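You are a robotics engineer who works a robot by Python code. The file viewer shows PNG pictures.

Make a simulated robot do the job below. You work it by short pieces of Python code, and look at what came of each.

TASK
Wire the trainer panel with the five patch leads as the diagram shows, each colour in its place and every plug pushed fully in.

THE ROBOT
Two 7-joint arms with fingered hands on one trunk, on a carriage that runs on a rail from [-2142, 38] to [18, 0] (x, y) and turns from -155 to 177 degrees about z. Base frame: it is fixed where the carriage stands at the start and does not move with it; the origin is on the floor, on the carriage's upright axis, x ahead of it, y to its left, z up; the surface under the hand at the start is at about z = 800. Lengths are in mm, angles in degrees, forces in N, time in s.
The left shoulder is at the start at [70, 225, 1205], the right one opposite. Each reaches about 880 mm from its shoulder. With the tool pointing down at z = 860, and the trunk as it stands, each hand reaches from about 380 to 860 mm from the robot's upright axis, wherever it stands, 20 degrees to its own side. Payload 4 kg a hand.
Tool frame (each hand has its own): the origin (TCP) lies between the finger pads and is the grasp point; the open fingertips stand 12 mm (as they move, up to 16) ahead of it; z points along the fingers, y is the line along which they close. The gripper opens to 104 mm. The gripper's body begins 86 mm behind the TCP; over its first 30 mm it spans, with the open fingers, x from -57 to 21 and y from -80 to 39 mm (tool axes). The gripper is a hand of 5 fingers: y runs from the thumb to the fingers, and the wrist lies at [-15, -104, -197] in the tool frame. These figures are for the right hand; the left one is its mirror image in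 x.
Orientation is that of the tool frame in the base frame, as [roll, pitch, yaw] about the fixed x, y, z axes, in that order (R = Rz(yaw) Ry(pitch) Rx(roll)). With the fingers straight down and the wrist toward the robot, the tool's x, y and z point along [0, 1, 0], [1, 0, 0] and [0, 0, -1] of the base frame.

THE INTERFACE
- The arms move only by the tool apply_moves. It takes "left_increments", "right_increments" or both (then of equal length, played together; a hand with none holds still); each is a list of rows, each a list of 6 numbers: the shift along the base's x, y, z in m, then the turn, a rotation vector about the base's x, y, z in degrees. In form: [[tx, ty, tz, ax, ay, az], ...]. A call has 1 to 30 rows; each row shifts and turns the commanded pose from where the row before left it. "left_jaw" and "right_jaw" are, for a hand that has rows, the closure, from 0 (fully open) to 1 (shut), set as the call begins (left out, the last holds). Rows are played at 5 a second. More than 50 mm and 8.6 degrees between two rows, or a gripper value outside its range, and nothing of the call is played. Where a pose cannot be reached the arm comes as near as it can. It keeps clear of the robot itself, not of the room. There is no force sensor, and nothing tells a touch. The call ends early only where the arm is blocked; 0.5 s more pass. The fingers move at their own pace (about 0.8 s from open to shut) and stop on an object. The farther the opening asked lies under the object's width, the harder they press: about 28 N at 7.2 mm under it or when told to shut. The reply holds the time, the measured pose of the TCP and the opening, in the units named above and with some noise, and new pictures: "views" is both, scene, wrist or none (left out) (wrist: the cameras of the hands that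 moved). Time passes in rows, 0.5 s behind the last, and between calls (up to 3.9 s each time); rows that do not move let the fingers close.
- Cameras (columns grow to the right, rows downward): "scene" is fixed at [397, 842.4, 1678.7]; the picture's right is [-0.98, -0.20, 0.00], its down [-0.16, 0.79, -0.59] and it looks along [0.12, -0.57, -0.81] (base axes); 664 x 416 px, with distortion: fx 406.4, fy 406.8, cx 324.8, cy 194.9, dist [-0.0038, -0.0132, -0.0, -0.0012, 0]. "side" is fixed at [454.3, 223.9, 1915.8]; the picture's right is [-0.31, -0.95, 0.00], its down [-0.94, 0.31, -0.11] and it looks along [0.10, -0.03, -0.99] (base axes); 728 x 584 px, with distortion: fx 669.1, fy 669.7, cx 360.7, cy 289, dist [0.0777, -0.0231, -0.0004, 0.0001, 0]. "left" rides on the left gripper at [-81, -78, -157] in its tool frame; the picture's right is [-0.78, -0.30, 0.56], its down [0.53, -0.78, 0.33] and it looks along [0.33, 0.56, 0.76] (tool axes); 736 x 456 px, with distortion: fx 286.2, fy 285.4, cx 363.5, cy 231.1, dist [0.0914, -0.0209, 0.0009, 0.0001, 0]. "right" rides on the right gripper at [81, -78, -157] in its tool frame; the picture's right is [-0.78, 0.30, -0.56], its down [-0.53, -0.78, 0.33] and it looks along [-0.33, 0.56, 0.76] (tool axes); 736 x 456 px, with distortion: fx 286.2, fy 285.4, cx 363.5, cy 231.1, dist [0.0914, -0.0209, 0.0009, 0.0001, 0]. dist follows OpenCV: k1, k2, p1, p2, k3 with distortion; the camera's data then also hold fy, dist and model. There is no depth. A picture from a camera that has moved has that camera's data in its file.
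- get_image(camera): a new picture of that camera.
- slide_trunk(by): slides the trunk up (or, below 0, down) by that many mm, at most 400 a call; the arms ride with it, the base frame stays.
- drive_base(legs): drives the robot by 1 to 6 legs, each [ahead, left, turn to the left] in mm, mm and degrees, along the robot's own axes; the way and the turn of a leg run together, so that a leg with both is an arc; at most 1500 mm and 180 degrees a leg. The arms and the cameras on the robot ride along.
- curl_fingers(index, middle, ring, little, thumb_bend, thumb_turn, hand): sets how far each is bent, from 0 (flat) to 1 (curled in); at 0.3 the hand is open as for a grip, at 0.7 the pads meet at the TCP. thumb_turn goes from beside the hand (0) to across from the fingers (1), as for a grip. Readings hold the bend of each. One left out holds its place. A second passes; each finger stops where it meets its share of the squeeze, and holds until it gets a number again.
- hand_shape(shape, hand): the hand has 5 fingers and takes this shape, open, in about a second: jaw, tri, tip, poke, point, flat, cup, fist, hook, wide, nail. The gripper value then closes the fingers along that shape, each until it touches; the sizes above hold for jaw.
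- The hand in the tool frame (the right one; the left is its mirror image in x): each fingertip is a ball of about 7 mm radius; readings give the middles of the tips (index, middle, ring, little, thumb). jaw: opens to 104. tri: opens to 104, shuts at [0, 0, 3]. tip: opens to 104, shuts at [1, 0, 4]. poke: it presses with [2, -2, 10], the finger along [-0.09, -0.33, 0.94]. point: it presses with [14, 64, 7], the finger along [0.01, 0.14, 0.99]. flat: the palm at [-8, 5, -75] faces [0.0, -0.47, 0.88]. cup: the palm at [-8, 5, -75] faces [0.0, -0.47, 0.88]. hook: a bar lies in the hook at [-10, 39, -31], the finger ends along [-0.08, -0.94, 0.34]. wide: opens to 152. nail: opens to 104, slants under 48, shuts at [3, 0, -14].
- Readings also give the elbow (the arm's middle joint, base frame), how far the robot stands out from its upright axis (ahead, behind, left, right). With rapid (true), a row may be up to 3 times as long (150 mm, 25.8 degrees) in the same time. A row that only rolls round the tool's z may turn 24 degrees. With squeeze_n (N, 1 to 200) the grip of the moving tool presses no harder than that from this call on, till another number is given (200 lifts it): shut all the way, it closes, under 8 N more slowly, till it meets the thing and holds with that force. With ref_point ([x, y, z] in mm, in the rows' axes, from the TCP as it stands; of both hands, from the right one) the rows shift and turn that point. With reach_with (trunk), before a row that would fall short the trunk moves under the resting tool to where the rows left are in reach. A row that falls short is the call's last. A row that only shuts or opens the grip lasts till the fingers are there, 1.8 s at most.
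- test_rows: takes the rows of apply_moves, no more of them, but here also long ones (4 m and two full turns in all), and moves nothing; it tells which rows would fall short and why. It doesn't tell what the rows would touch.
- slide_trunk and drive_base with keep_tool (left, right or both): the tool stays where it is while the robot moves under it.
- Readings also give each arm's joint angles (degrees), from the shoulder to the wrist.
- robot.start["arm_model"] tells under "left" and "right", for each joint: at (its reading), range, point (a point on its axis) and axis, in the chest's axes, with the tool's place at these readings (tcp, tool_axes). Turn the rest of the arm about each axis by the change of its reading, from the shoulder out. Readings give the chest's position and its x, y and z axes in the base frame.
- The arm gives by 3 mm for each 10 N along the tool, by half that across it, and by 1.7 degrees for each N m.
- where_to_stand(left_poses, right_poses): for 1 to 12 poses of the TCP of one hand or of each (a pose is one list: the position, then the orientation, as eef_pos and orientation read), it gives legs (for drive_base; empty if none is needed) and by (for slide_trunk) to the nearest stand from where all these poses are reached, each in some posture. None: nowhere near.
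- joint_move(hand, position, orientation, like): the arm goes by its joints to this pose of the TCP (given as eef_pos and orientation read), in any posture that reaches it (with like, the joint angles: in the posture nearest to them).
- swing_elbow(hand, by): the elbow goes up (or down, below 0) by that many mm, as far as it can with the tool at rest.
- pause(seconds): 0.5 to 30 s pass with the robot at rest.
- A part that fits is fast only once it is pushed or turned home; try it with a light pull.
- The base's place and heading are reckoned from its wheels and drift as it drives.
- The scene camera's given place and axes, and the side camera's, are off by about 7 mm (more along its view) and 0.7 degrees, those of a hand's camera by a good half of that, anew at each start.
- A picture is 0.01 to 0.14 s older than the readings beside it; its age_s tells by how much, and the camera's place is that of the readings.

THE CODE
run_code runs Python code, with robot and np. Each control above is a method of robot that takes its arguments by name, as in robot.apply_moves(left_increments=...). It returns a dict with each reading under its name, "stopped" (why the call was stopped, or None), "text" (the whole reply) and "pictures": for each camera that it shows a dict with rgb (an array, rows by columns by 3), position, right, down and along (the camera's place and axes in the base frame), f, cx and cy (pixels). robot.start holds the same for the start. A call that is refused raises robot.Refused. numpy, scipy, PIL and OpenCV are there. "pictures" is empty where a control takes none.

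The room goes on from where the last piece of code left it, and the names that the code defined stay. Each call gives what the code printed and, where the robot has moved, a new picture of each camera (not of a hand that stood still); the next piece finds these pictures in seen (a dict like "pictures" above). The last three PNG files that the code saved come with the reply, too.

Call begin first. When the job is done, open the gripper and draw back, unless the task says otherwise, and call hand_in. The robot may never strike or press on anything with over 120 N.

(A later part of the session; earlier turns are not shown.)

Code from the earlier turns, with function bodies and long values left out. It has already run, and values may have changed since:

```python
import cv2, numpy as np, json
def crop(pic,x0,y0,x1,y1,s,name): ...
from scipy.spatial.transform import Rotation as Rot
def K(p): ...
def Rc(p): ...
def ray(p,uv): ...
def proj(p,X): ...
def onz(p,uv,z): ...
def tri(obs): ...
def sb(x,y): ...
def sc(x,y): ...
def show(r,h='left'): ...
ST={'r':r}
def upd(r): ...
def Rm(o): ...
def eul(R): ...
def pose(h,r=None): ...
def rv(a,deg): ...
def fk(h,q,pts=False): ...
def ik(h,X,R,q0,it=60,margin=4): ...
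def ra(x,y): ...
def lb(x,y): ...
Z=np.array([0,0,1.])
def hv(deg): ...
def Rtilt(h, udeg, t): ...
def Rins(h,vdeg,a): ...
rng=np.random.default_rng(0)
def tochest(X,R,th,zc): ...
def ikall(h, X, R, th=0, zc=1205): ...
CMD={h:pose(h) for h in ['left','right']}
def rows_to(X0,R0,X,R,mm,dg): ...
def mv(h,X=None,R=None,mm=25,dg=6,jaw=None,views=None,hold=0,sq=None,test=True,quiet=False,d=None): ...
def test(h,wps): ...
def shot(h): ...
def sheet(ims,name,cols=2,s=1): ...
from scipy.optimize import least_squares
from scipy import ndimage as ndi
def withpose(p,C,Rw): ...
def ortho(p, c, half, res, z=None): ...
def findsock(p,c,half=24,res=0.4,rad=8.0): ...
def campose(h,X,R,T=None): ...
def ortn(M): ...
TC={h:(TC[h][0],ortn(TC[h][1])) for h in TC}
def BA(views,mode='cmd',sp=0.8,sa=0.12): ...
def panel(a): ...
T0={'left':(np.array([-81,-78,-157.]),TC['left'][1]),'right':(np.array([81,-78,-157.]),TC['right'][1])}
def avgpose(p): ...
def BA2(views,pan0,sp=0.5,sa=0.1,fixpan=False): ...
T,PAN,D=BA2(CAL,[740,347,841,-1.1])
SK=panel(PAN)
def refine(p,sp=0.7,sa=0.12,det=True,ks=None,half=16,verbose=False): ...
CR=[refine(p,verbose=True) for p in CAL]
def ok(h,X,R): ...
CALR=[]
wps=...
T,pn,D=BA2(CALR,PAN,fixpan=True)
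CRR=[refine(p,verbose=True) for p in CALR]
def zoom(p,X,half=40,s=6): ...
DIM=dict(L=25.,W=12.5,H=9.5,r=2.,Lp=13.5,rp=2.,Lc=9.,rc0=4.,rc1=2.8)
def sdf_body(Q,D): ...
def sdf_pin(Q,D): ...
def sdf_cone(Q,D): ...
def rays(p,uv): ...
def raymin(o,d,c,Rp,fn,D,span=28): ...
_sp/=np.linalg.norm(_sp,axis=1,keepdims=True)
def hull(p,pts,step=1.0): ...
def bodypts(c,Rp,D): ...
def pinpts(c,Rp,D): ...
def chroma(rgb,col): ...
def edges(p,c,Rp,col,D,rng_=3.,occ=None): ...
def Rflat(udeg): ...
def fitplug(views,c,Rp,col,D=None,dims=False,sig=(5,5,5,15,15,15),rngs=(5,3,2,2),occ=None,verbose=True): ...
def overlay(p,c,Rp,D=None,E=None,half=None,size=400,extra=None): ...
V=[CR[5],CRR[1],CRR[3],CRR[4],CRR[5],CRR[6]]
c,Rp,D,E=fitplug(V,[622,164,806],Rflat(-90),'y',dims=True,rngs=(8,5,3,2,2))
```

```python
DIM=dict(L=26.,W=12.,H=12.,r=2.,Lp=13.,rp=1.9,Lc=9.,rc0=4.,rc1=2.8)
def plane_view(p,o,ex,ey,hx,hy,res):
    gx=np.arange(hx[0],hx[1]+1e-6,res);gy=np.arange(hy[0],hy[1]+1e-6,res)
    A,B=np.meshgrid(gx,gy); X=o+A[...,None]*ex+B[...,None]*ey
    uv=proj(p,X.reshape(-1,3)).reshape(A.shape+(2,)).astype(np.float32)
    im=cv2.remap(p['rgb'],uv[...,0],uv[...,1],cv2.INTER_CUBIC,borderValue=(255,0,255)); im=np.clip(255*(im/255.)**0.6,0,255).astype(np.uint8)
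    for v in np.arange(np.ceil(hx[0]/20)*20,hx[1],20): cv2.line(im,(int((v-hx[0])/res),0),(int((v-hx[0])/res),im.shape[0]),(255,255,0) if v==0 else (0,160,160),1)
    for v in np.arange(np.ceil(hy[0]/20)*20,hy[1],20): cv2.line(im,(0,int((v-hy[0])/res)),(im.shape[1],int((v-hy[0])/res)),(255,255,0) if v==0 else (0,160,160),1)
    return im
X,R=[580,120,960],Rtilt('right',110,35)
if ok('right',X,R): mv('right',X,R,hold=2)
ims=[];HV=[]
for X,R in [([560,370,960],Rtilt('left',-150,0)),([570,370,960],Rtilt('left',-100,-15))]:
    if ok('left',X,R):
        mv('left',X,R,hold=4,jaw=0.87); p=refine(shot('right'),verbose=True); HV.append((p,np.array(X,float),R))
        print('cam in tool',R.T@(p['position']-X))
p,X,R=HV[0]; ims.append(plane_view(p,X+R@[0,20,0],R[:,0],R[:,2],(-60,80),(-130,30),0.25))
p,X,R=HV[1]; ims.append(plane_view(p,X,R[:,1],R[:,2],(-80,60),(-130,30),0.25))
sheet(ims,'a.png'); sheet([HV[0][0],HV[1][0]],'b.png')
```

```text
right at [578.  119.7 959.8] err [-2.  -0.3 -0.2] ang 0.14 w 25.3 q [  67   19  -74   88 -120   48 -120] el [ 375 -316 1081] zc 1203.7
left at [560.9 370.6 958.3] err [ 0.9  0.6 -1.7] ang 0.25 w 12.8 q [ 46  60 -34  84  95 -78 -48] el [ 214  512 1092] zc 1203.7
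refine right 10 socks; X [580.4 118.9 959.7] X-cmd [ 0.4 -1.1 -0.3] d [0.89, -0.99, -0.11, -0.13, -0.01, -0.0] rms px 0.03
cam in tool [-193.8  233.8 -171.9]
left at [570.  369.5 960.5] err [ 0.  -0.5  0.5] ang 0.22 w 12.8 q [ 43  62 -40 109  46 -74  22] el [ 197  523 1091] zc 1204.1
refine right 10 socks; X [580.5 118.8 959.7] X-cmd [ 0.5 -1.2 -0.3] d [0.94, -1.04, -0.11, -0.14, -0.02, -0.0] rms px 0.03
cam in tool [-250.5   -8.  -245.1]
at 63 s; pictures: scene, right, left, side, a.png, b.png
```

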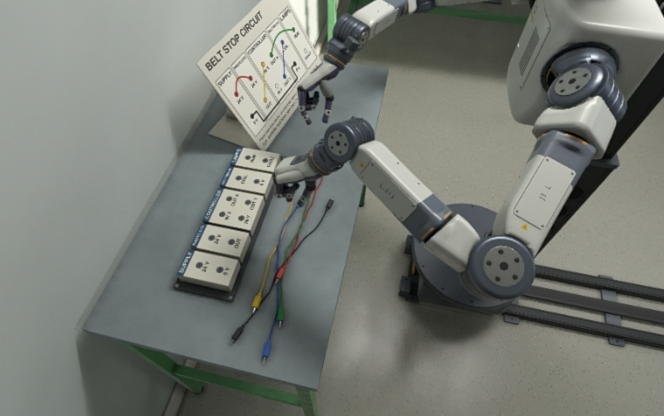

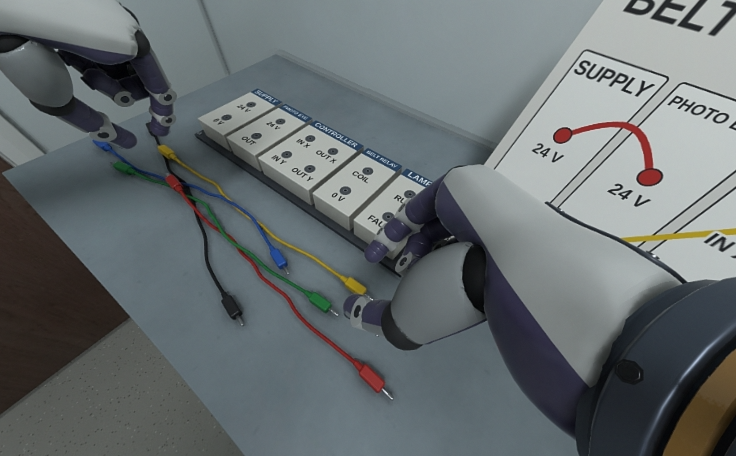

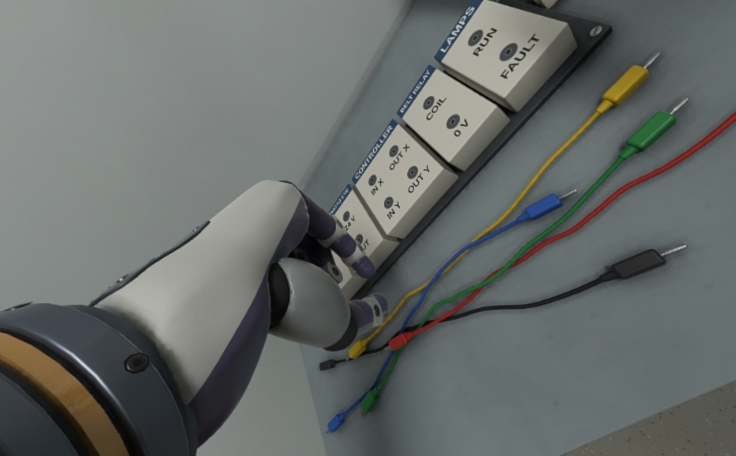

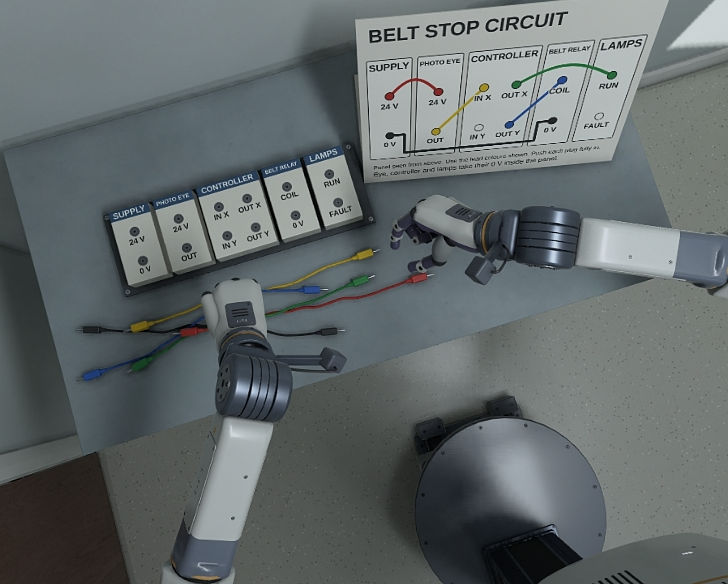

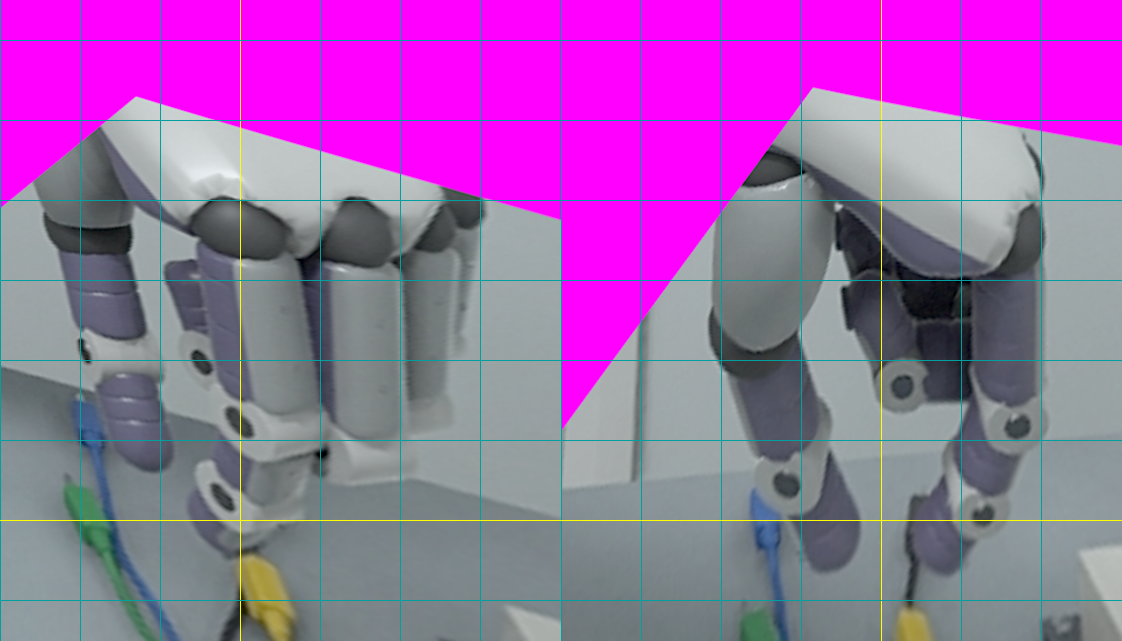

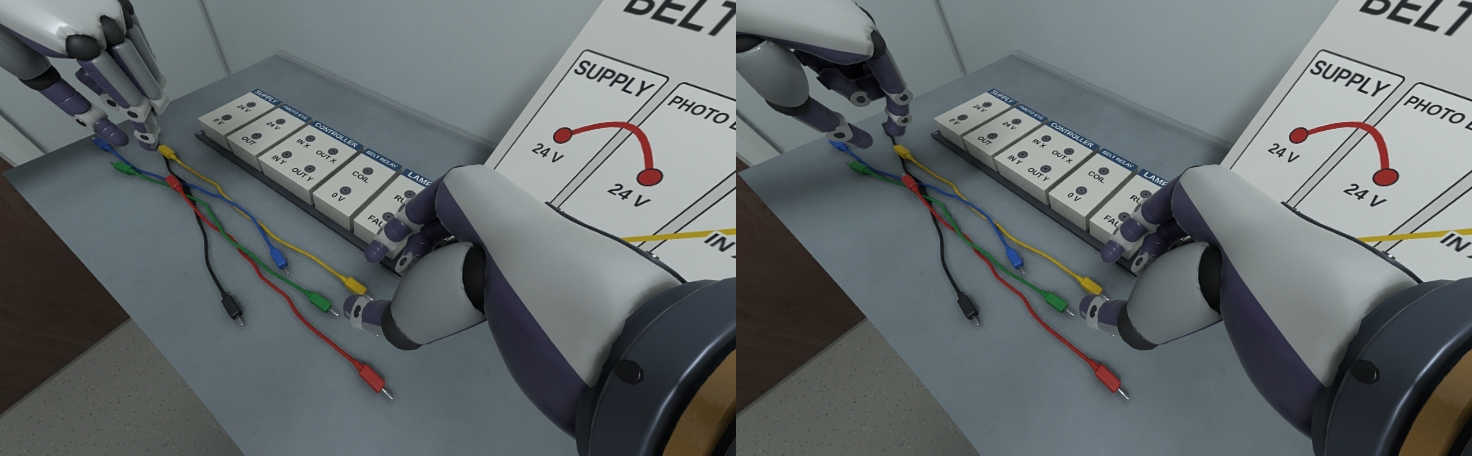

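```python
BTL=tri([(CRR[4],(645,79)),(CRR[5],(670,2)),(CRR[7],(723,13)),(CRR[0],(596,113))]); BBL=tri([(CRR[4],(344,200)),(CRR[5],(337,131)),(CR[5],(467,132)),(CR[0],(652,53))]); BBR=tri([(CRR[4],(453,447)),(CRR[5],(425,366))])
print(BTL,BBL,BBR); BTL,BBL,BBR=BTL[0],BBL[0],BBR[0]
CH=[[(0,13,4,7),(-1,25,-6,8),(-2,34,-28,9),(-8,28,-75,12)],[(0,-13,3,7),(-3,-24,-14,9),(-5,-32,-50,12),(-5,-25,-90,17)],
[(12,32,-75,10),(18,32,-28,9),(14,8,-28,8),(9,-4,-47,7)],[(30,28,-78,10),(34,28,-38,9),(30,5,-38,8),(25,-7,-55,7)],[(48,20,-85,10),(46,22,-50,8),(40,3,-48,8),(37,-8,-62,7)],
[(0,15,-88,22),(5,-50,-130,28)],[(35,12,-90,20),(25,-50,-130,28)],[(15,-65,-145,42),(15,-104,-197,58)],[(-82,-77,-165,22),(-60,-78,-165,10),(0,-80,-165,10)]]
HS=[]
for ch in CH:
    for a,b in zip(ch[:-1],ch[1:]):
        a,b=np.array(a,float),np.array(b,float); n=int(np.linalg.norm(a[:3]-b[:3])/(0.6*min(a[3],b[3])))+2
        HS+=list(a+(b-a)*np.linspace(0,1,n)[:,None])
HS=np.array(HS)
def spheres(h,X,R):
    S=HS.copy()
    if h=='right': S[:,0]*=-1
    return np.c_[np.array(X,float)+S[:,:3]@R.T,S[:,3]]
def d_board(S):
    e1=BBR-BBL;l1=np.linalg.norm(e1);e1/=l1; e2=BTL-BBL;e2-=e1*(e2@e1);l2=np.linalg.norm(e2);e2/=l2
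    v=S[:,:3]-BBL; cp=BBL+np.clip(v@e1,0,l1)[:,None]*e1+np.clip(v@e2,0,l2)[:,None]*e2
    return (np.linalg.norm(S[:,:3]-cp,axis=1)-S[:,3]).min()
def d_panel(S):
    Q=(S[:,:3]-[PAN[0],PAN[1],821])@rv(Z,PAN[3]); q=np.abs(Q)-[68,200,21]
    return (np.linalg.norm(np.maximum(q,0),axis=1)+np.minimum(q.max(1),0)-S[:,3]).min()
def d_table(S): return (S[:,2]-S[:,3]).min()-800
def d_hands(A,B): return (np.linalg.norm(A[:,None,:3]-B[None,:,:3],axis=2)-A[:,None,3]-B[None,:,3]).min()
def clear(h,X,R):
    S=spheres(h,X,R); o='left' if h=='right' else 'right'
    return dict(table=round(d_table(S)),panel=round(d_panel(S)),board=round(d_board(S)),other=round(d_hands(S,spheres(o,*CMD[o]))))
def los(C,T,S):
    d=np.array(T,float)-C; L=np.linalg.norm(d); d/=L; t=np.clip((S[:,:3]-C)@d,0,L)
    return (np.linalg.norm(S[:,:3]-C-t[:,None]*d,axis=1)-S[:,3]).min()
G=np.array([0,0,3.5])
def ins_pose(k,v,a=55,up=18):
    R=Rins('left',v,a) if a>0 else Rtilt('left',v,-a)
    return SK[k]+[0,0,14+up]-R@G,R
def viewsearch(targets,lefts,n=4000,box=((540,720),(-40,240),(860,960)),top=6):
    LS=[spheres('left',*l) for l in lefts]; out=[]; q0=ST['r']['right_joint angles']; zc=ST['r']['chest position'][2]
    Tm=np.mean(targets,0); p0=CRR[0]
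    for _ in range(n):
        C=np.array([rng.uniform(*b) for b in box]); px=np.array([rng.uniform(90,300),rng.uniform(80,380)])
        dc=np.r_[(px-[363.5,231.1])/286,1]; dc/=np.linalg.norm(dc); dw=Tm-C; dw/=np.linalg.norm(dw)
        Rw=rv(dw,rng.uniform(0,360))@Rot.align_vectors([dw],[dc])[0].as_matrix(); R=Rw@TC['right'][1].T; X=C-R@TC['right'][0]
        W=X+R@[-15,-104.4,-197.2]; dW=np.linalg.norm(W-[70,-225,zc])
        if dW>625: continue
        S=spheres('right',X,R)
        if d_table(S)<35 or d_panel(S)<35 or d_board(S)<30: continue
        dh=min(d_hands(S,L) for L in LS)
        if dh<45: continue
        uv=proj(withpose(p0,C,Rw),targets)
        if uv[:,0].min()<35 or uv[:,0].max()>325 or uv[:,1].min()<35 or uv[:,1].max()>420: continue
        lo=min(los(C,t,L) for t,L in zip(targets,LS))
        if lo<4: continue
        sc_=0
        for t,l in zip(targets,lefts):
            cl=campose('left',*l)[0]; a=(t-cl)[:2]/np.linalg.norm((t-cl)[:2]); b=(t-C)[:2]/np.linalg.norm((t-C)[:2])
            sc_=max(sc_,np.linalg.norm(t-C)/abs(a[0]*b[1]-a[1]*b[0]))
        out.append((sc_,X,R,C,dh,lo,dW,uv))
    out.sort(key=lambda o:o[0]); res=[]
    for o in out[:60]:
        q,e,ea=ik('right',o[1]-[0,0,zc],o[2],q0,margin=8)
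        if e<1.5 and ea<1:
            res.append((o[1],o[2])); print(len(res)-1,'score %.0f'%o[0],'X',o[1],'C',o[3],'dh %.0f los %.0f dW %.0f'%o[4:7],'px',o[7].round().tolist(),'q',q.round().astype(int),'turn %.0f'%np.degrees(Rot.from_matrix(o[2]@CMD['right'][1].T).magnitude()))
            if len(res)>=top: break
    return res
ks=['S24','P24']
lefts=[ins_pose(k,45) for k in ks]; print([clear('left',*l) for l in lefts])
VS=viewsearch([SK[k]+[0,0,20] for k in ks],lefts,n=20000)
```

```text
(array([ 886.7,   92.6, 1065.9]), [0.3, 0.6, 0.5, 0.6]) (array([738.2, 129.4, 809.4]), [1.3, 1.7, 1.7, 1.3]) (array([ 636.6, -242.3,  820.8]), [0.6, 0.6])
[{'table': 66, 'panel': 24, 'board': 313, 'other': 284}, {'table': 66, 'panel': 24, 'board': 242, 'other': 213}]
0 score 535 X [578.7 270.9 953.5] C [667.4 100.  950.8] dh 64 los 8 dW 618 px [[126.0, 175.0], [104.0, 154.0]] q [ 54  -8 -55  49 -74  57 -50] turn 139
1 score 536 X [592.6 254.  984.3] C [680.4  85.4 954.2] dh 77 los 8 dW 622 px [[149.0, 121.0], [131.0, 100.0]] q [ 54  -6 -54  47 -63  57 -59] turn 142
2 score 537 X [ 684.7  284.6 1032.9] C [659.3 110.1 955.6] dh 56 los 8 dW 624 px [[278.0, 94.0], [256.0, 81.0]] q [ 55 -13 -52  46 -62  26 -32] turn 177
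3 score 543 X [ 646.1  275.9 1006.8] C [656.1 100.9 927. ] dh 56 los 9 dW 620 px [[246.0, 105.0], [225.0, 94.0]] q [ 49 -11 -50  48 -56  36 -50] turn 166
4 score 545 X [586.5 269.8 910.2] C [661.8  97.8 952.8] dh 59 los 8 dW 620 px [[140.0, 301.0], [119.0, 285.0]] q [ 55 -11 -54  48 -96  62 -28] turn 143
5 score 546 X [592.8 276.7 996.8] C [654.3 103.2 940.1] dh 52 los 9 dW 623 px [[104.0, 184.0], [67.0, 174.0]] q [ 55  -9 -53  46 -63  58 -32] turn 165
at 63 s; pictures: none, as the robot has not moved
```

```python
def play(h,path,jaw=None,hold=2,quiet=False,chk=True):
    # path: list of (X,R) close together
    X0,R0=CMD[h]; rows=[]
    for X,R in path:
        rows+=rows_to(X0,R0,X,R,45,8.3); X0,R0=np.array(X,float),R
    rows=[[float(v) for v in r_] for r_ in rows]
    if chk and len(rows)<=30:
        t=robot.test_rows(**{h+'_increments':rows})['text']
        if not t.startswith('every row'): print('NOT PLAYED',t[:400]); raise RuntimeError('reach')
    rows+=[[0.]*6]*hold
    while rows:
        part,rows=rows[:30],rows[30:]; kw={h+'_increments':part}
        if jaw is not None: kw[h+'_jaw']=float(jaw)
        r=upd(robot.apply_moves(**kw))
        if r['stopped']: print('STOPPED',r['stopped']); CMD[h]=pose(h); show(r,h); raise RuntimeError('stopped')
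    CMD[h]=(X0,R0); x,Rr=pose(h)
    if not quiet: print(h,'at',x,'err',x-X0,'ang',round(np.degrees(Rot.from_matrix(Rr@R0.T).magnitude()),2),'w',r[h+'_width'],'q',np.round(r[h+'_joint angles']).astype(int),'zc',r['chest position'][2])
def interp(A,B,mm=30,dg=7,n=None):
    w=Rot.from_matrix(B[1]@A[1].T).as_rotvec(); dX=np.array(B[0],float)-A[0]
    n=n or max(1,int(np.ceil(max(np.linalg.norm(dX)/mm,np.degrees(np.linalg.norm(w))/dg))))
    return [(A[0]+dX*t,Rot.from_rotvec(w*t).as_matrix()@A[1]) for t in np.arange(1,n+1)/n]
def pathclear(h,path):
    cs=[clear(h,*p) for p in path]; return {k:min(c[k] for c in cs) for k in cs[0]}
RV=VS[0][1]
PARK=(np.array([500,-20,1010.]),RV)
path=interp(CMD['right'],PARK); print(len(path),pathclear('right',path))
play('right',path)
c,Rp,D,E=fitplug([CR[5],CRR[0],CRR[4],CRR[5],CRR[6]],[556,92,806],Rflat(-90),'r',rngs=(8,5,3,2,2))
PL={'rR':(c,Rp)}
def head(Rp): return np.degrees(np.arctan2(Rp[1,0],Rp[0,0]))
def pick_pose(c,Rp,t=35,back=2,z=808.,fam='A'):
    R=Rtilt('left',head(Rp),t) if fam=='A' else Rtilt('left',head(Rp)+180,-t)
    g=np.array(c)-back*hv(head(Rp)); g[2]=z
    return g-R@G,R
X,R=pick_pose(c,Rp); print(X,clear('left',X,R))
path=interp(CMD['left'],(X+[0,0,70],R)); print(len(path),pathclear('left',path))
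play('left',path,jaw=0.75)
```

```text
20 {'table': 144, 'panel': 136, 'board': 120, 'other': 175}
right at [ 501.4  -21.  1010.8] err [ 1.4 -1.   0.8] ang 0.34 w 25.3 q [ 44  43 -52  99 -57  60 -43] zc 1204.5
r c [555.9  90.9 804.6] head -92.4 pitch -1.7 roll 7.3 n [91, 57, 78, 77, 80] mad px 0.21 
[556.1  94.9 810.9] {'table': 1, 'panel': 70, 'board': 130, 'other': 110}
10 {'table': 71, 'panel': 88, 'board': 153, 'other': 124}
left at [556.   96.  882.6] err [-0.1  1.1  1.7] ang 0.21 w 25.9 q [ 28  37 -37 107  45 -55  51] zc 1206.3
at 70 s; pictures: scene, right, left, side
```

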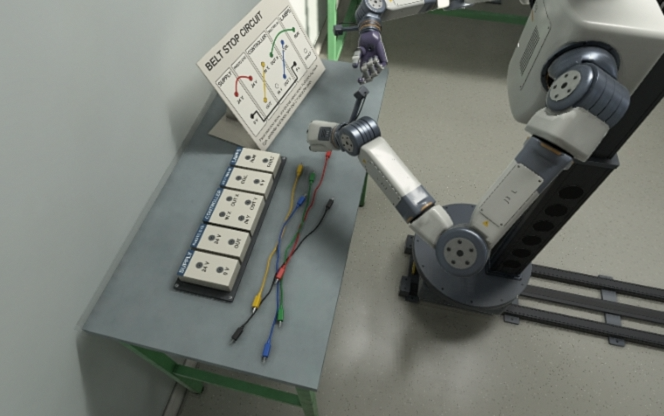

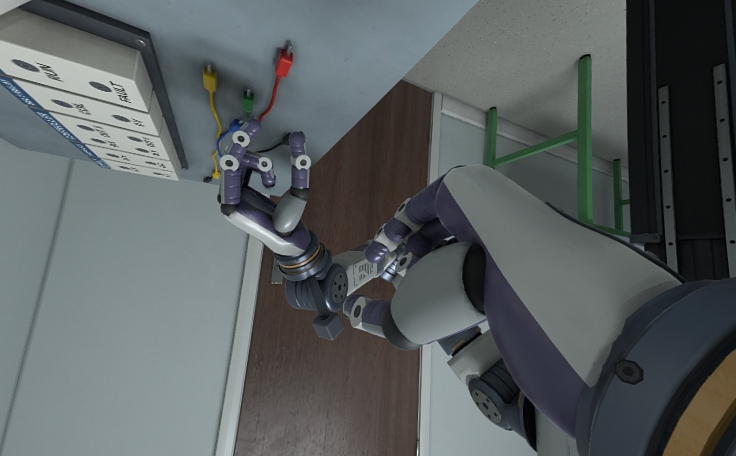

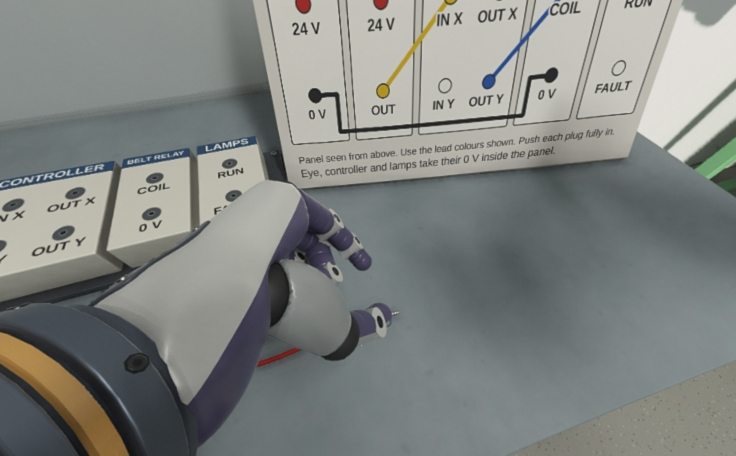

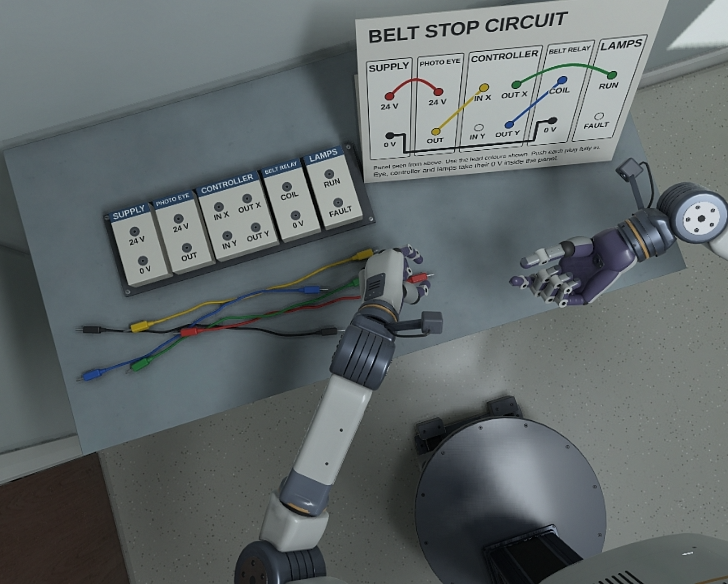

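```python
mv('left',X+[0,0,10],R,mm=12,hold=3)
pl=refine(shot('left'),verbose=True); pr=refine(shot('right'),verbose=True)
c,Rp,D,E=fitplug([pl,pr,CRR[4],CRR[0]],c,Rp,'r',rngs=(3,2,2))
tips=pl['X']+pl['tips'][[0,4]]@pl['R'].T; print('tips',tips)
sheet([overlay(p,c,Rp,E=e,half=hf,size=600,extra=tips) for p,e,hf in zip([pl,pr],E,[60,50])],'a.png')
```

```text
left at [555.7  93.7 820.8] err [-0.4 -1.2 -0.1] ang 0.21 w 25.9 q [ 23  35 -39 101  43 -47  47] el [195 412 952] zc 1206.3
refine left 4 socks; X [556.   95.  821.7] X-cmd [-0.1  0.1  0.8] d [0.18, 0.73, 0.86, 0.08, -0.06, 0.02] rms px 0.02
refine right 8 socks; X [ 501.   -21.9 1010.1] X-cmd [ 1.  -1.9  0.1] d [0.84, -1.54, -0.81, 0.0, 0.05, 0.01] rms px 0.08
r c [555.8  91.8 805.7] head -92.4 pitch -0.5 roll 8.3 n [83, 43, 79, 57] mad px 0.11 
tips [[575.7  91.1 818.3]
 [534.3  95.5 818.1]]
at 72 s; pictures: scene, left, side, a.png
```

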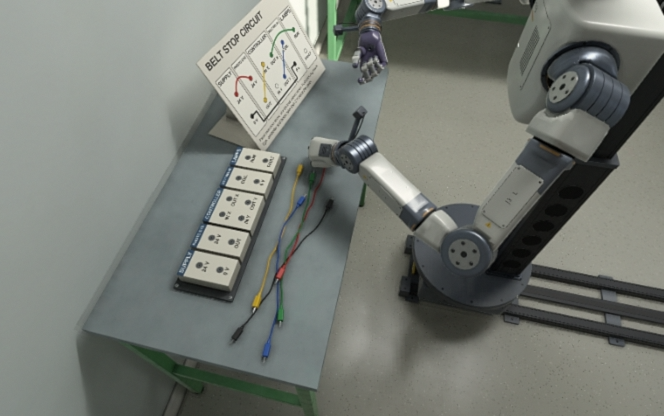

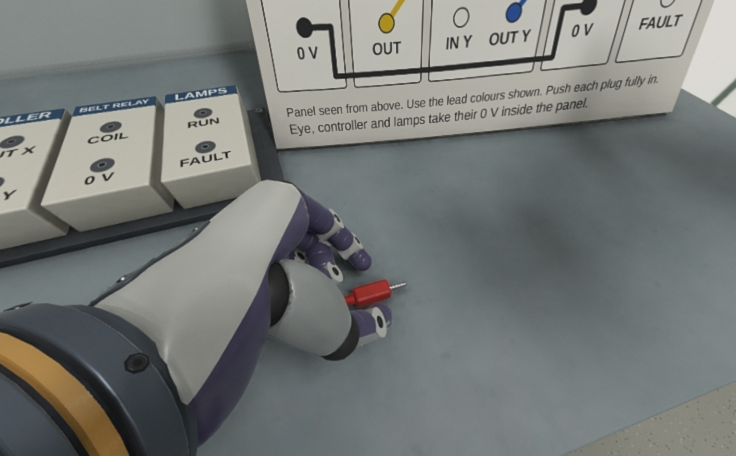

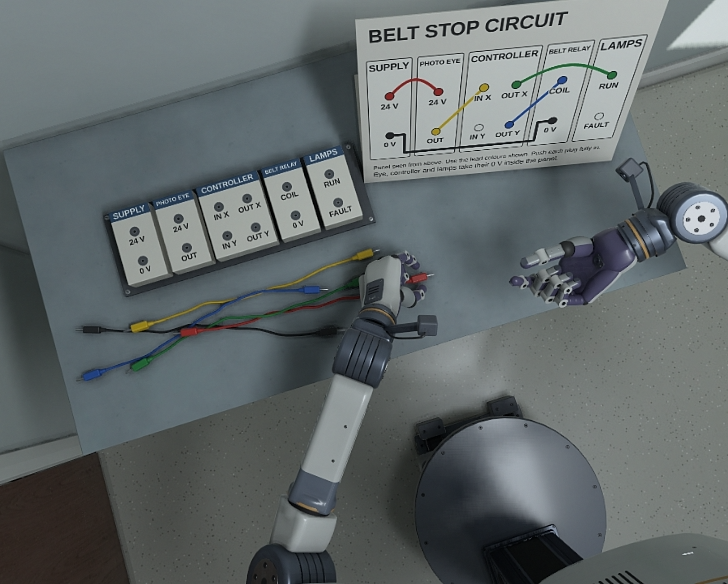

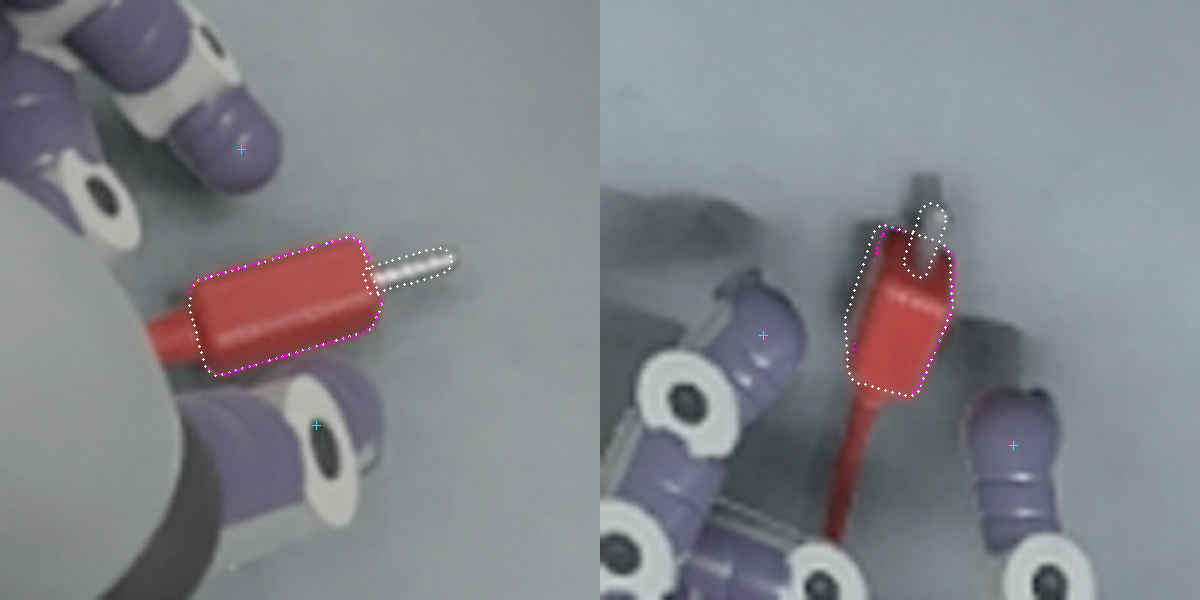

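```python
mv('left',d=[0.3,0.5,-10.5],mm=5,hold=2)
r=mv('left',jaw=1.0,hold=5); show(r)
p1=shot('left')
r=mv('left',d=[0,0,25],mm=6,hold=3); show(r)
pl=refine(shot('left'),verbose=True); pr=refine(shot('right'),verbose=True)
def tipsw(pl): return pl['X']+pl['tips'][[0,4]]@pl['R'].T
def mkocc(pl,h='left'):
    S=spheres(h,pl['X'],pl['R']); return S
def occ_fn(pl,c):
    tw=tipsw(pl); S=spheres('left',pl['X'],pl['R']); S[:,3]+=0.5
    def f(p,d):
        o=p['position']; v=S[:,:3]-o; t=d@v.T; dist=np.sqrt(np.maximum((v**2).sum(1)-t**2,0))
        return ((dist<S[:,3])&(t<np.linalg.norm(c-o)+3)).any(1)
    return f
c2=c+[0,0,25]
c2,Rp2,D,E=fitplug([pl,pr],c2,Rp,'r',rngs=(5,3,2,2),occ=occ_fn(pl,c2))
print('in tool',pl['R'].T@(c2-pl['X']),(pl['R'].T@Rp2[:,0]).round(3).tolist())
sheet([zoom(pl|{'rgb':p1['rgb']},pl['X'],50,6)[0]]+[overlay(p,c2,Rp2,E=e,half=hf,size=600,extra=tipsw(pl)) for p,e,hf in zip([pl,pr],E,[50,45])],'a.png',3)
```

```text
left at [555.7  95.6 812.4] err [-0.7  0.2  2. ] ang 0.21 w 26.0 q [ 23  35 -39 100  43 -46  46] el [196 409 951] zc 1206.4
left at [556.7  94.9 812.1] err [ 0.3 -0.5  1.7] ang 0.3 w 4.0 q [ 23  35 -39 100  43 -46  46] el [197 410 948] zc 1206.3
left [556.7, 94.9, 812.1] [179.7, 34.9, 87.3] w 4.0 tip bend [0.68, 0.99, 1.0, 1.0, 0.67, 1.0] 
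  tips [[-0.9, 8.4, 4.7], [8.5, -2.4, -55.5], [25.6, -6.8, -64.7], [35.9, -6.6, -69.5], [-2.4, -11.7, 3.5]] 
  q [22.9, 35.1, -39.4, 99.7, 43.3, -46.0, 46.3] stopped None t 75.3
left at [555.8  95.5 835.1] err [-0.6  0.1 -0.3] ang 0.21 w 4.4 q [ 25  37 -39 103  44 -49  49] el [202 417 957] zc 1205.2
left [555.8, 95.5, 835.1] [179.8, 34.9, 87.4] w 4.4 tip bend [0.67, 1.0, 1.0, 1.0, 0.67, 1.0] 
  tips [[-1.2, 9.1, 3.1], [8.5, -2.5, -58.0], [24.7, -3.7, -66.1], [36.7, -4.9, -71.4], [0.3, -12.3, 2.9]] 
  q [25.0, 36.6, -39.4, 102.8, 44.0, -49.1, 48.9] stopped None t 77.0
refine left 5 socks; X [556.8  96.1 836.5] X-cmd [0.4 0.7 1.1] d [0.31, 1.05, 0.44, 0.09, -0.04, 0.03] rms px 0.03
refine right 10 socks; X [ 500.7  -21.7 1009.9] X-cmd [ 0.7 -1.7 -0.1] d [1.14, -1.36, -0.7, 0.02, 0.01, 0.01] rms px 0.10
r c [554.7  89.9 833. ] head -85.7 pitch -8.3 roll -1.9 n [0, 39] mad px 0.12 
in tool [-3.2 -1.9  6.4] [-0.725, 0.116, 0.679]
at 77 s; pictures: scene, left, side, a.png
```

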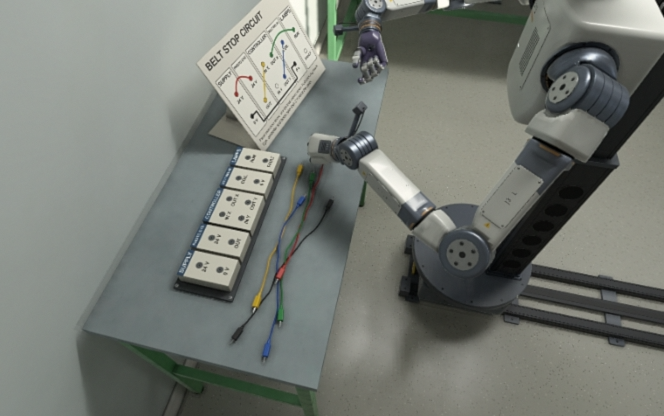

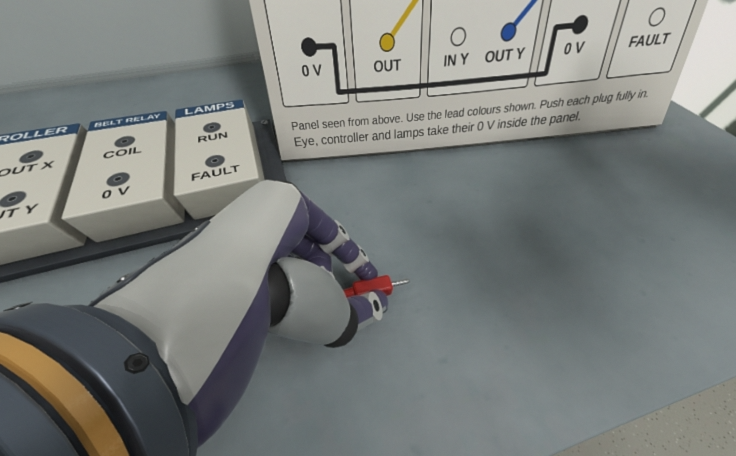

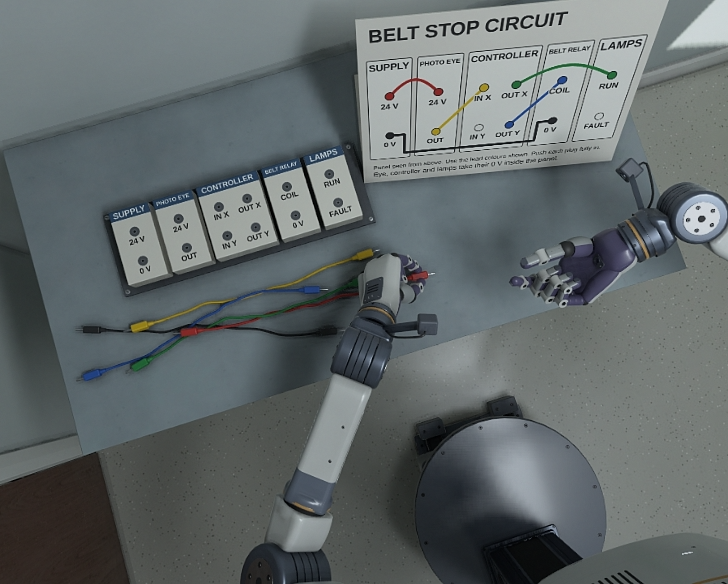

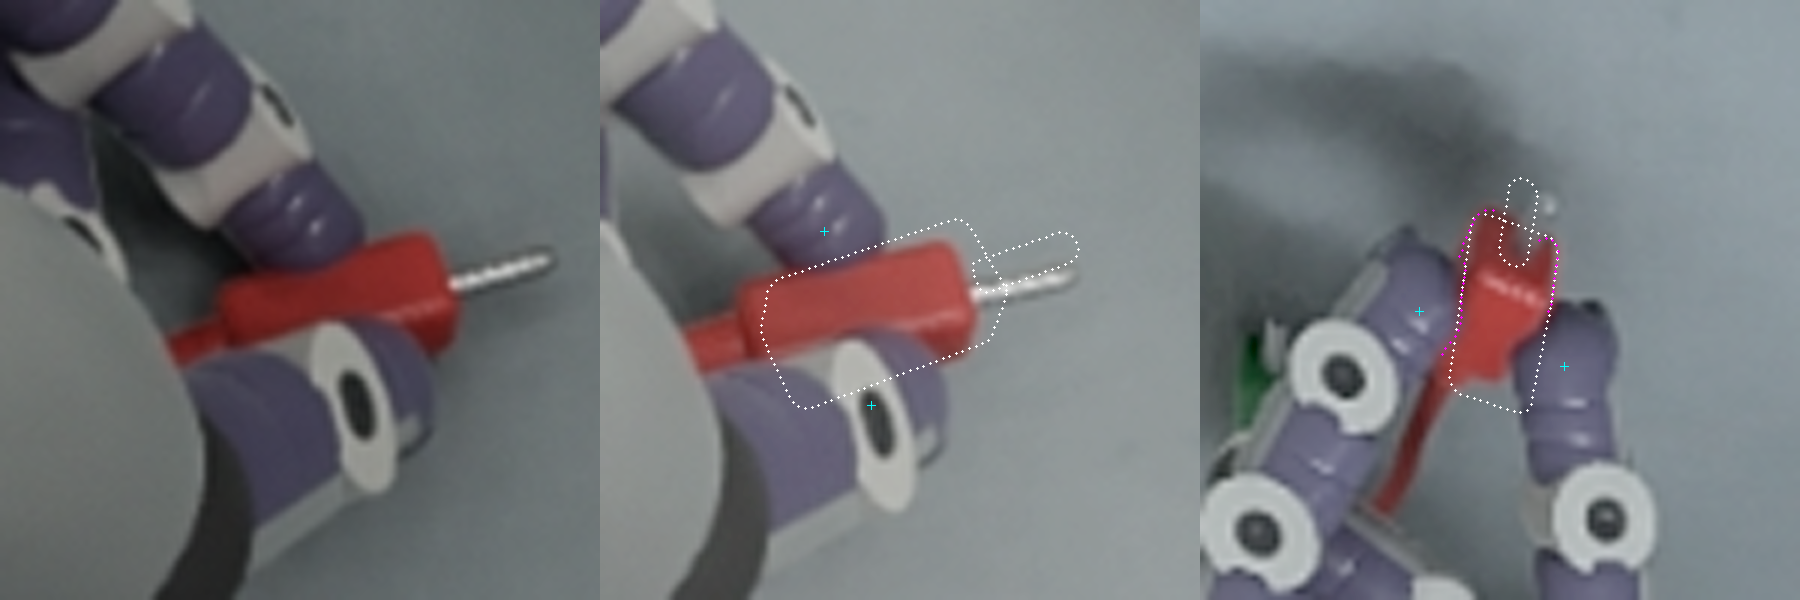

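```python
NF=sum(int(np.linalg.norm(np.array(a[:3],float)-b[:3])/(0.6*min(a[3],b[3])))+2 for ch in CH[:2] for a,b in zip(ch[:-1],ch[1:]))
def occ_fn(pl,c):
    Sl=HS[:NF].copy(); tp=pl['tips']
    isidx=Sl[:,1]>0; w=np.clip((Sl[:,2]+75)/78,0,1)[:,None]
    Sl[:,:3]+=np.where(isidx[:,None],tp[0]-[0,13,4],tp[4]-[0,-13,3])*w
    S=np.c_[pl['X']+Sl[:,:3]@pl['R'].T,Sl[:,3]+1.2]
    def f(p,d):
        o=p['position']; v=S[:,:3]-o; t=d@v.T; dist=np.sqrt(np.maximum((v**2).sum(1)-t**2,0))
        return ((dist<S[:,3])&(t<np.linalg.norm(c-o)+6)).any(1)
    return f
c2,Rp2,D,E=fitplug([pl,pr],c+[0,0,26],Rp,'r',rngs=(5,3,2,2),occ=occ_fn(pl,c2))
print('in tool',pl['R'].T@(c2-pl['X']),(pl['R'].T@Rp2[:,0]).round(3).tolist(),'tips in plug',(tipsw(pl)-c2)@Rp2)
HOLD=(pl['R'].T@(c2-pl['X']),pl['R'].T@Rp2)
sheet([overlay(p,c2,Rp2,E=e,half=hf,size=600,extra=tipsw(pl)) for p,e,hf in zip([pl,pr],E,[45,40])],'a.png',2)
mv('left',[480,100,850],Rtilt('left',-105,30),mm=12,dg=3,hold=2)
s1=robot.get_image(camera='side')['pictures']['side']
mv('left',[490,170,950],Rtilt('left',-110,0),mm=15,dg=5,hold=3)
s2=robot.get_image(camera='side')['pictures']['side']
sheet([s1['rgb'][180:440,60:480],s2['rgb'][180:440,60:480]],'b.png',1,2.5)
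```

```text
r c [556.2  92.5 829.3] head -97.3 pitch 1.5 roll 8.3 n [34, 27] mad px 0.15 
in tool [ 1.1 -0.4  7.9] [-0.833, -0.084, 0.547] tips in plug [[ -1.5  10.1   3.9]
 [ -1.1 -11.2   6.2]]
left at [482.2  98.6 850. ] err [ 2.2 -1.4  0. ] ang 0.35 w 4.4 q [ 23  45 -42 115  51 -52  41] el [180 459 982] zc 1205.2
left at [491.1 169.1 949.3] err [ 1.1 -0.9 -0.7] ang 0.36 w 4.4 q [ 42  49 -44 126  45 -82  38] el [ 234  474 1040] zc 1205.2
at 82 s; pictures: scene, left, side, a.png, b.png
```

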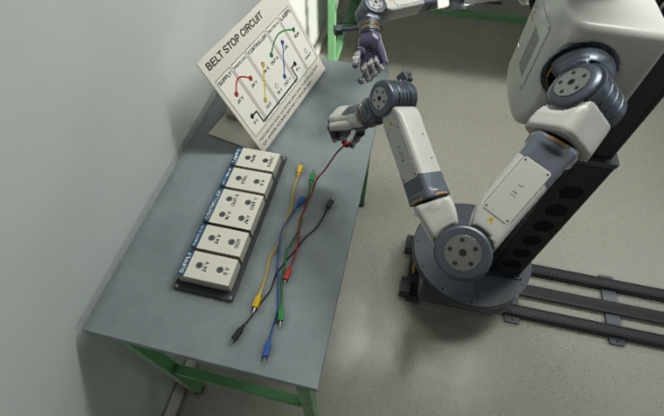

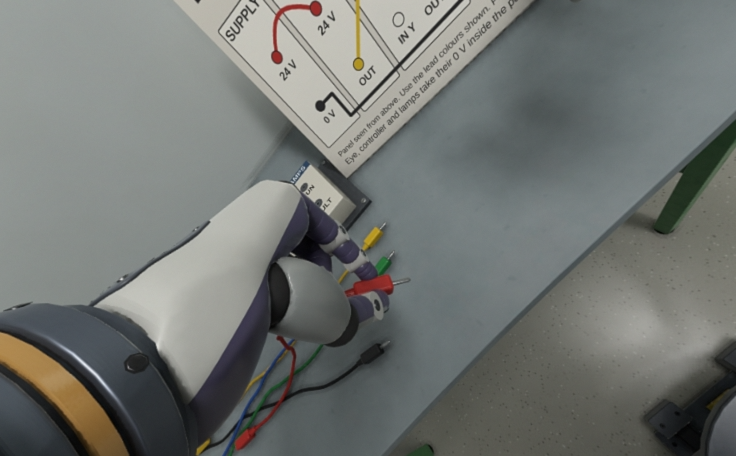

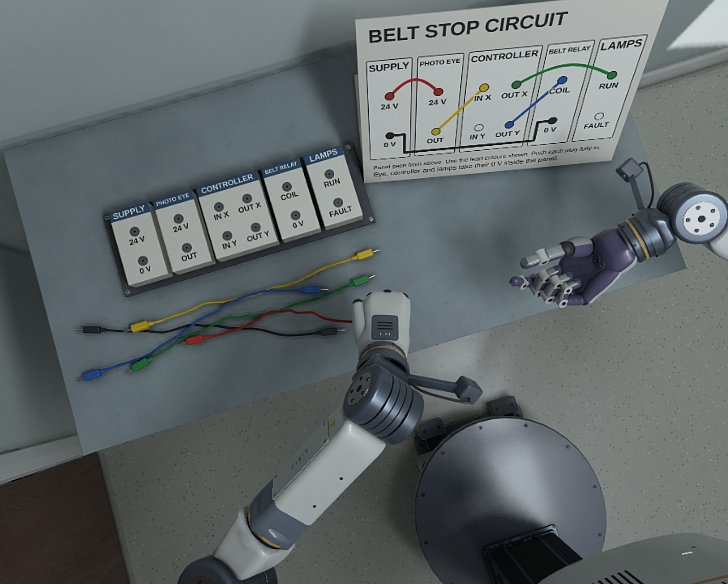

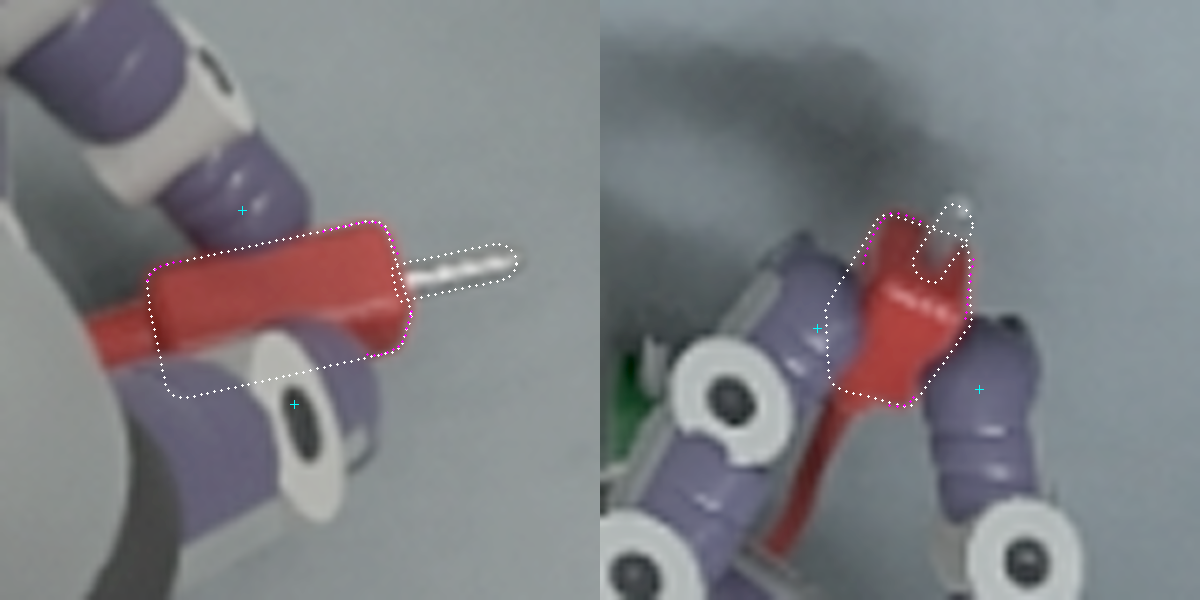

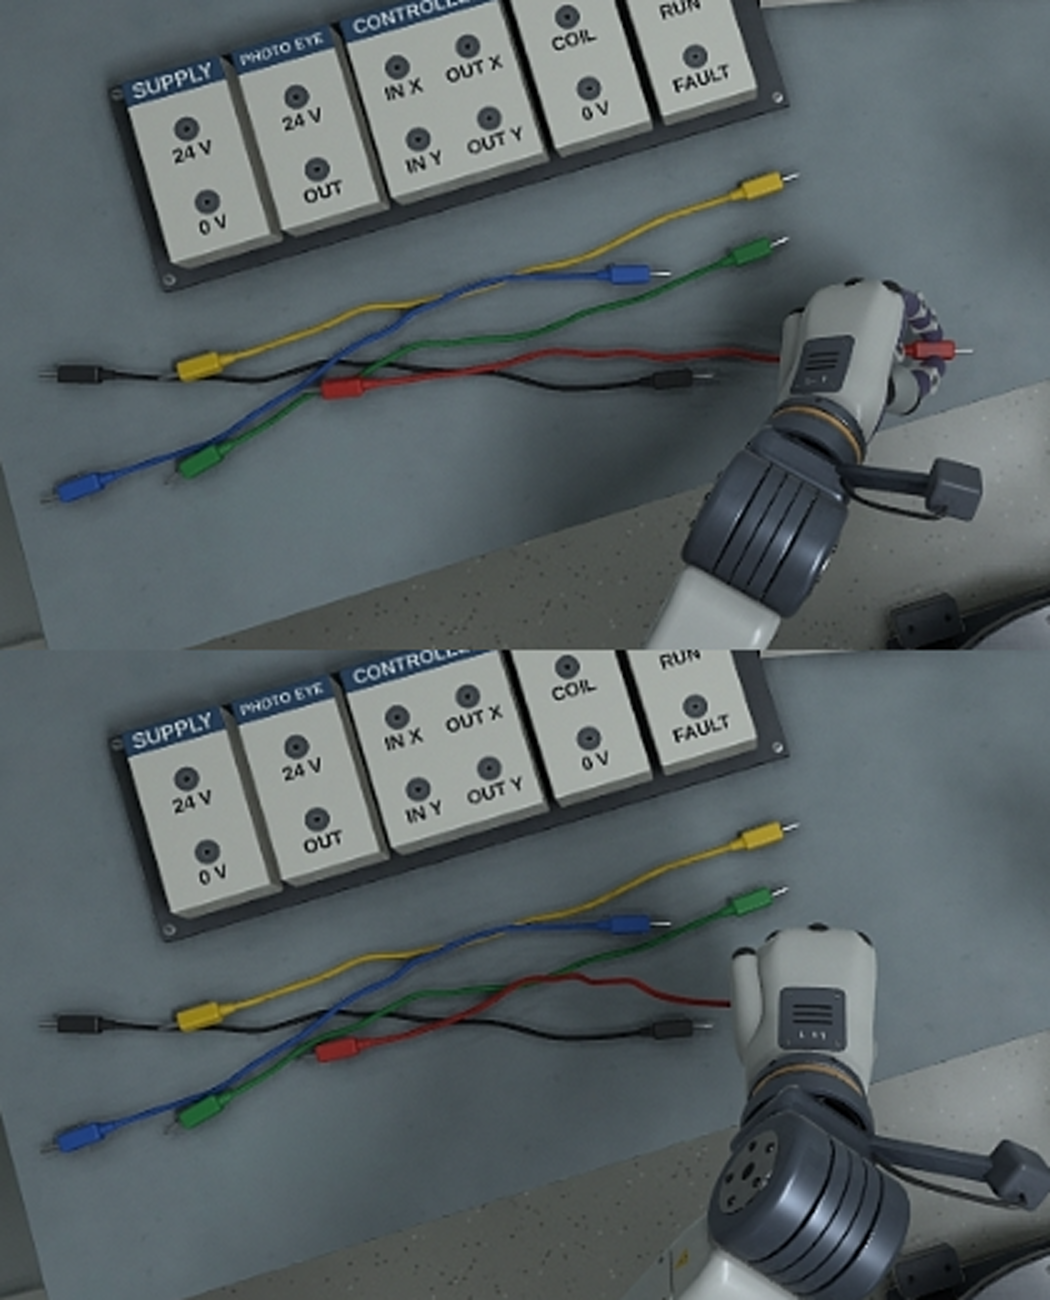

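```python
path=interp(CMD['left'],([510,380,1130],Rtilt('left',-100,20)),mm=18)+interp(([510,380,1130],Rtilt('left',-100,20)),([500,420,1200],Rtilt('left',-95,25)),mm=12)
play('left',path,hold=8)
```

```text
left at [ 501.7  419.5 1197.9] err [ 1.7 -0.5 -2.1] ang 0.36 w 4.3 q [ 54  75 -15  94  98 -88  20] zc 1206.8
at 89 s; pictures: scene, left, side
```

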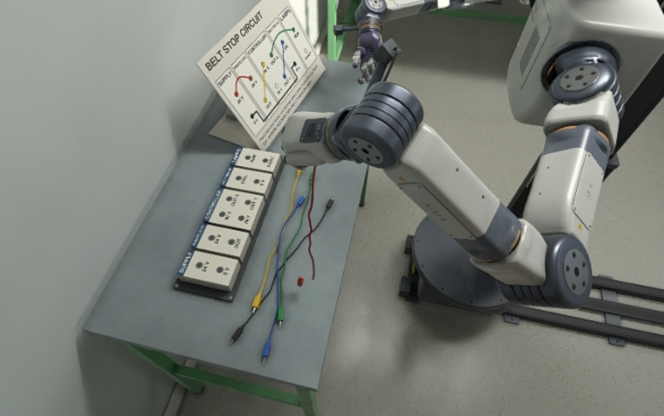

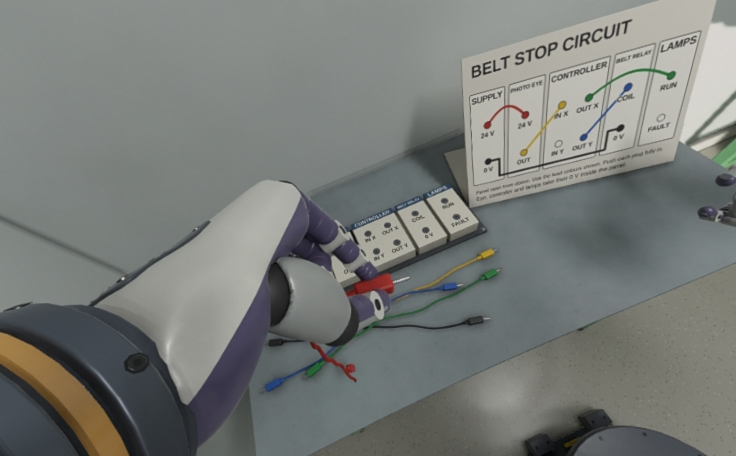

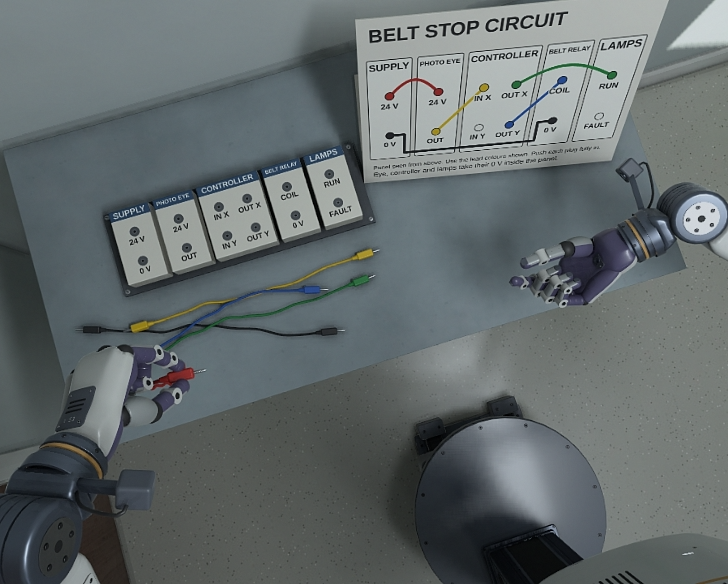

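```python
a0=seen['scene']['rgb'][220:320,260:360]; b0=seen['left']['rgb'][310:410,290:390]
upd(robot.pause(seconds=4))
a=robot.get_image(camera='scene')['pictures']['scene']; b=shot('left')
sheet([a0,b0,a['rgb'][220:320,260:360],b['rgb'][310:410,290:390]],'a.png',2,5)
```

```text
at 99 s; pictures: scene, side, a.png
```

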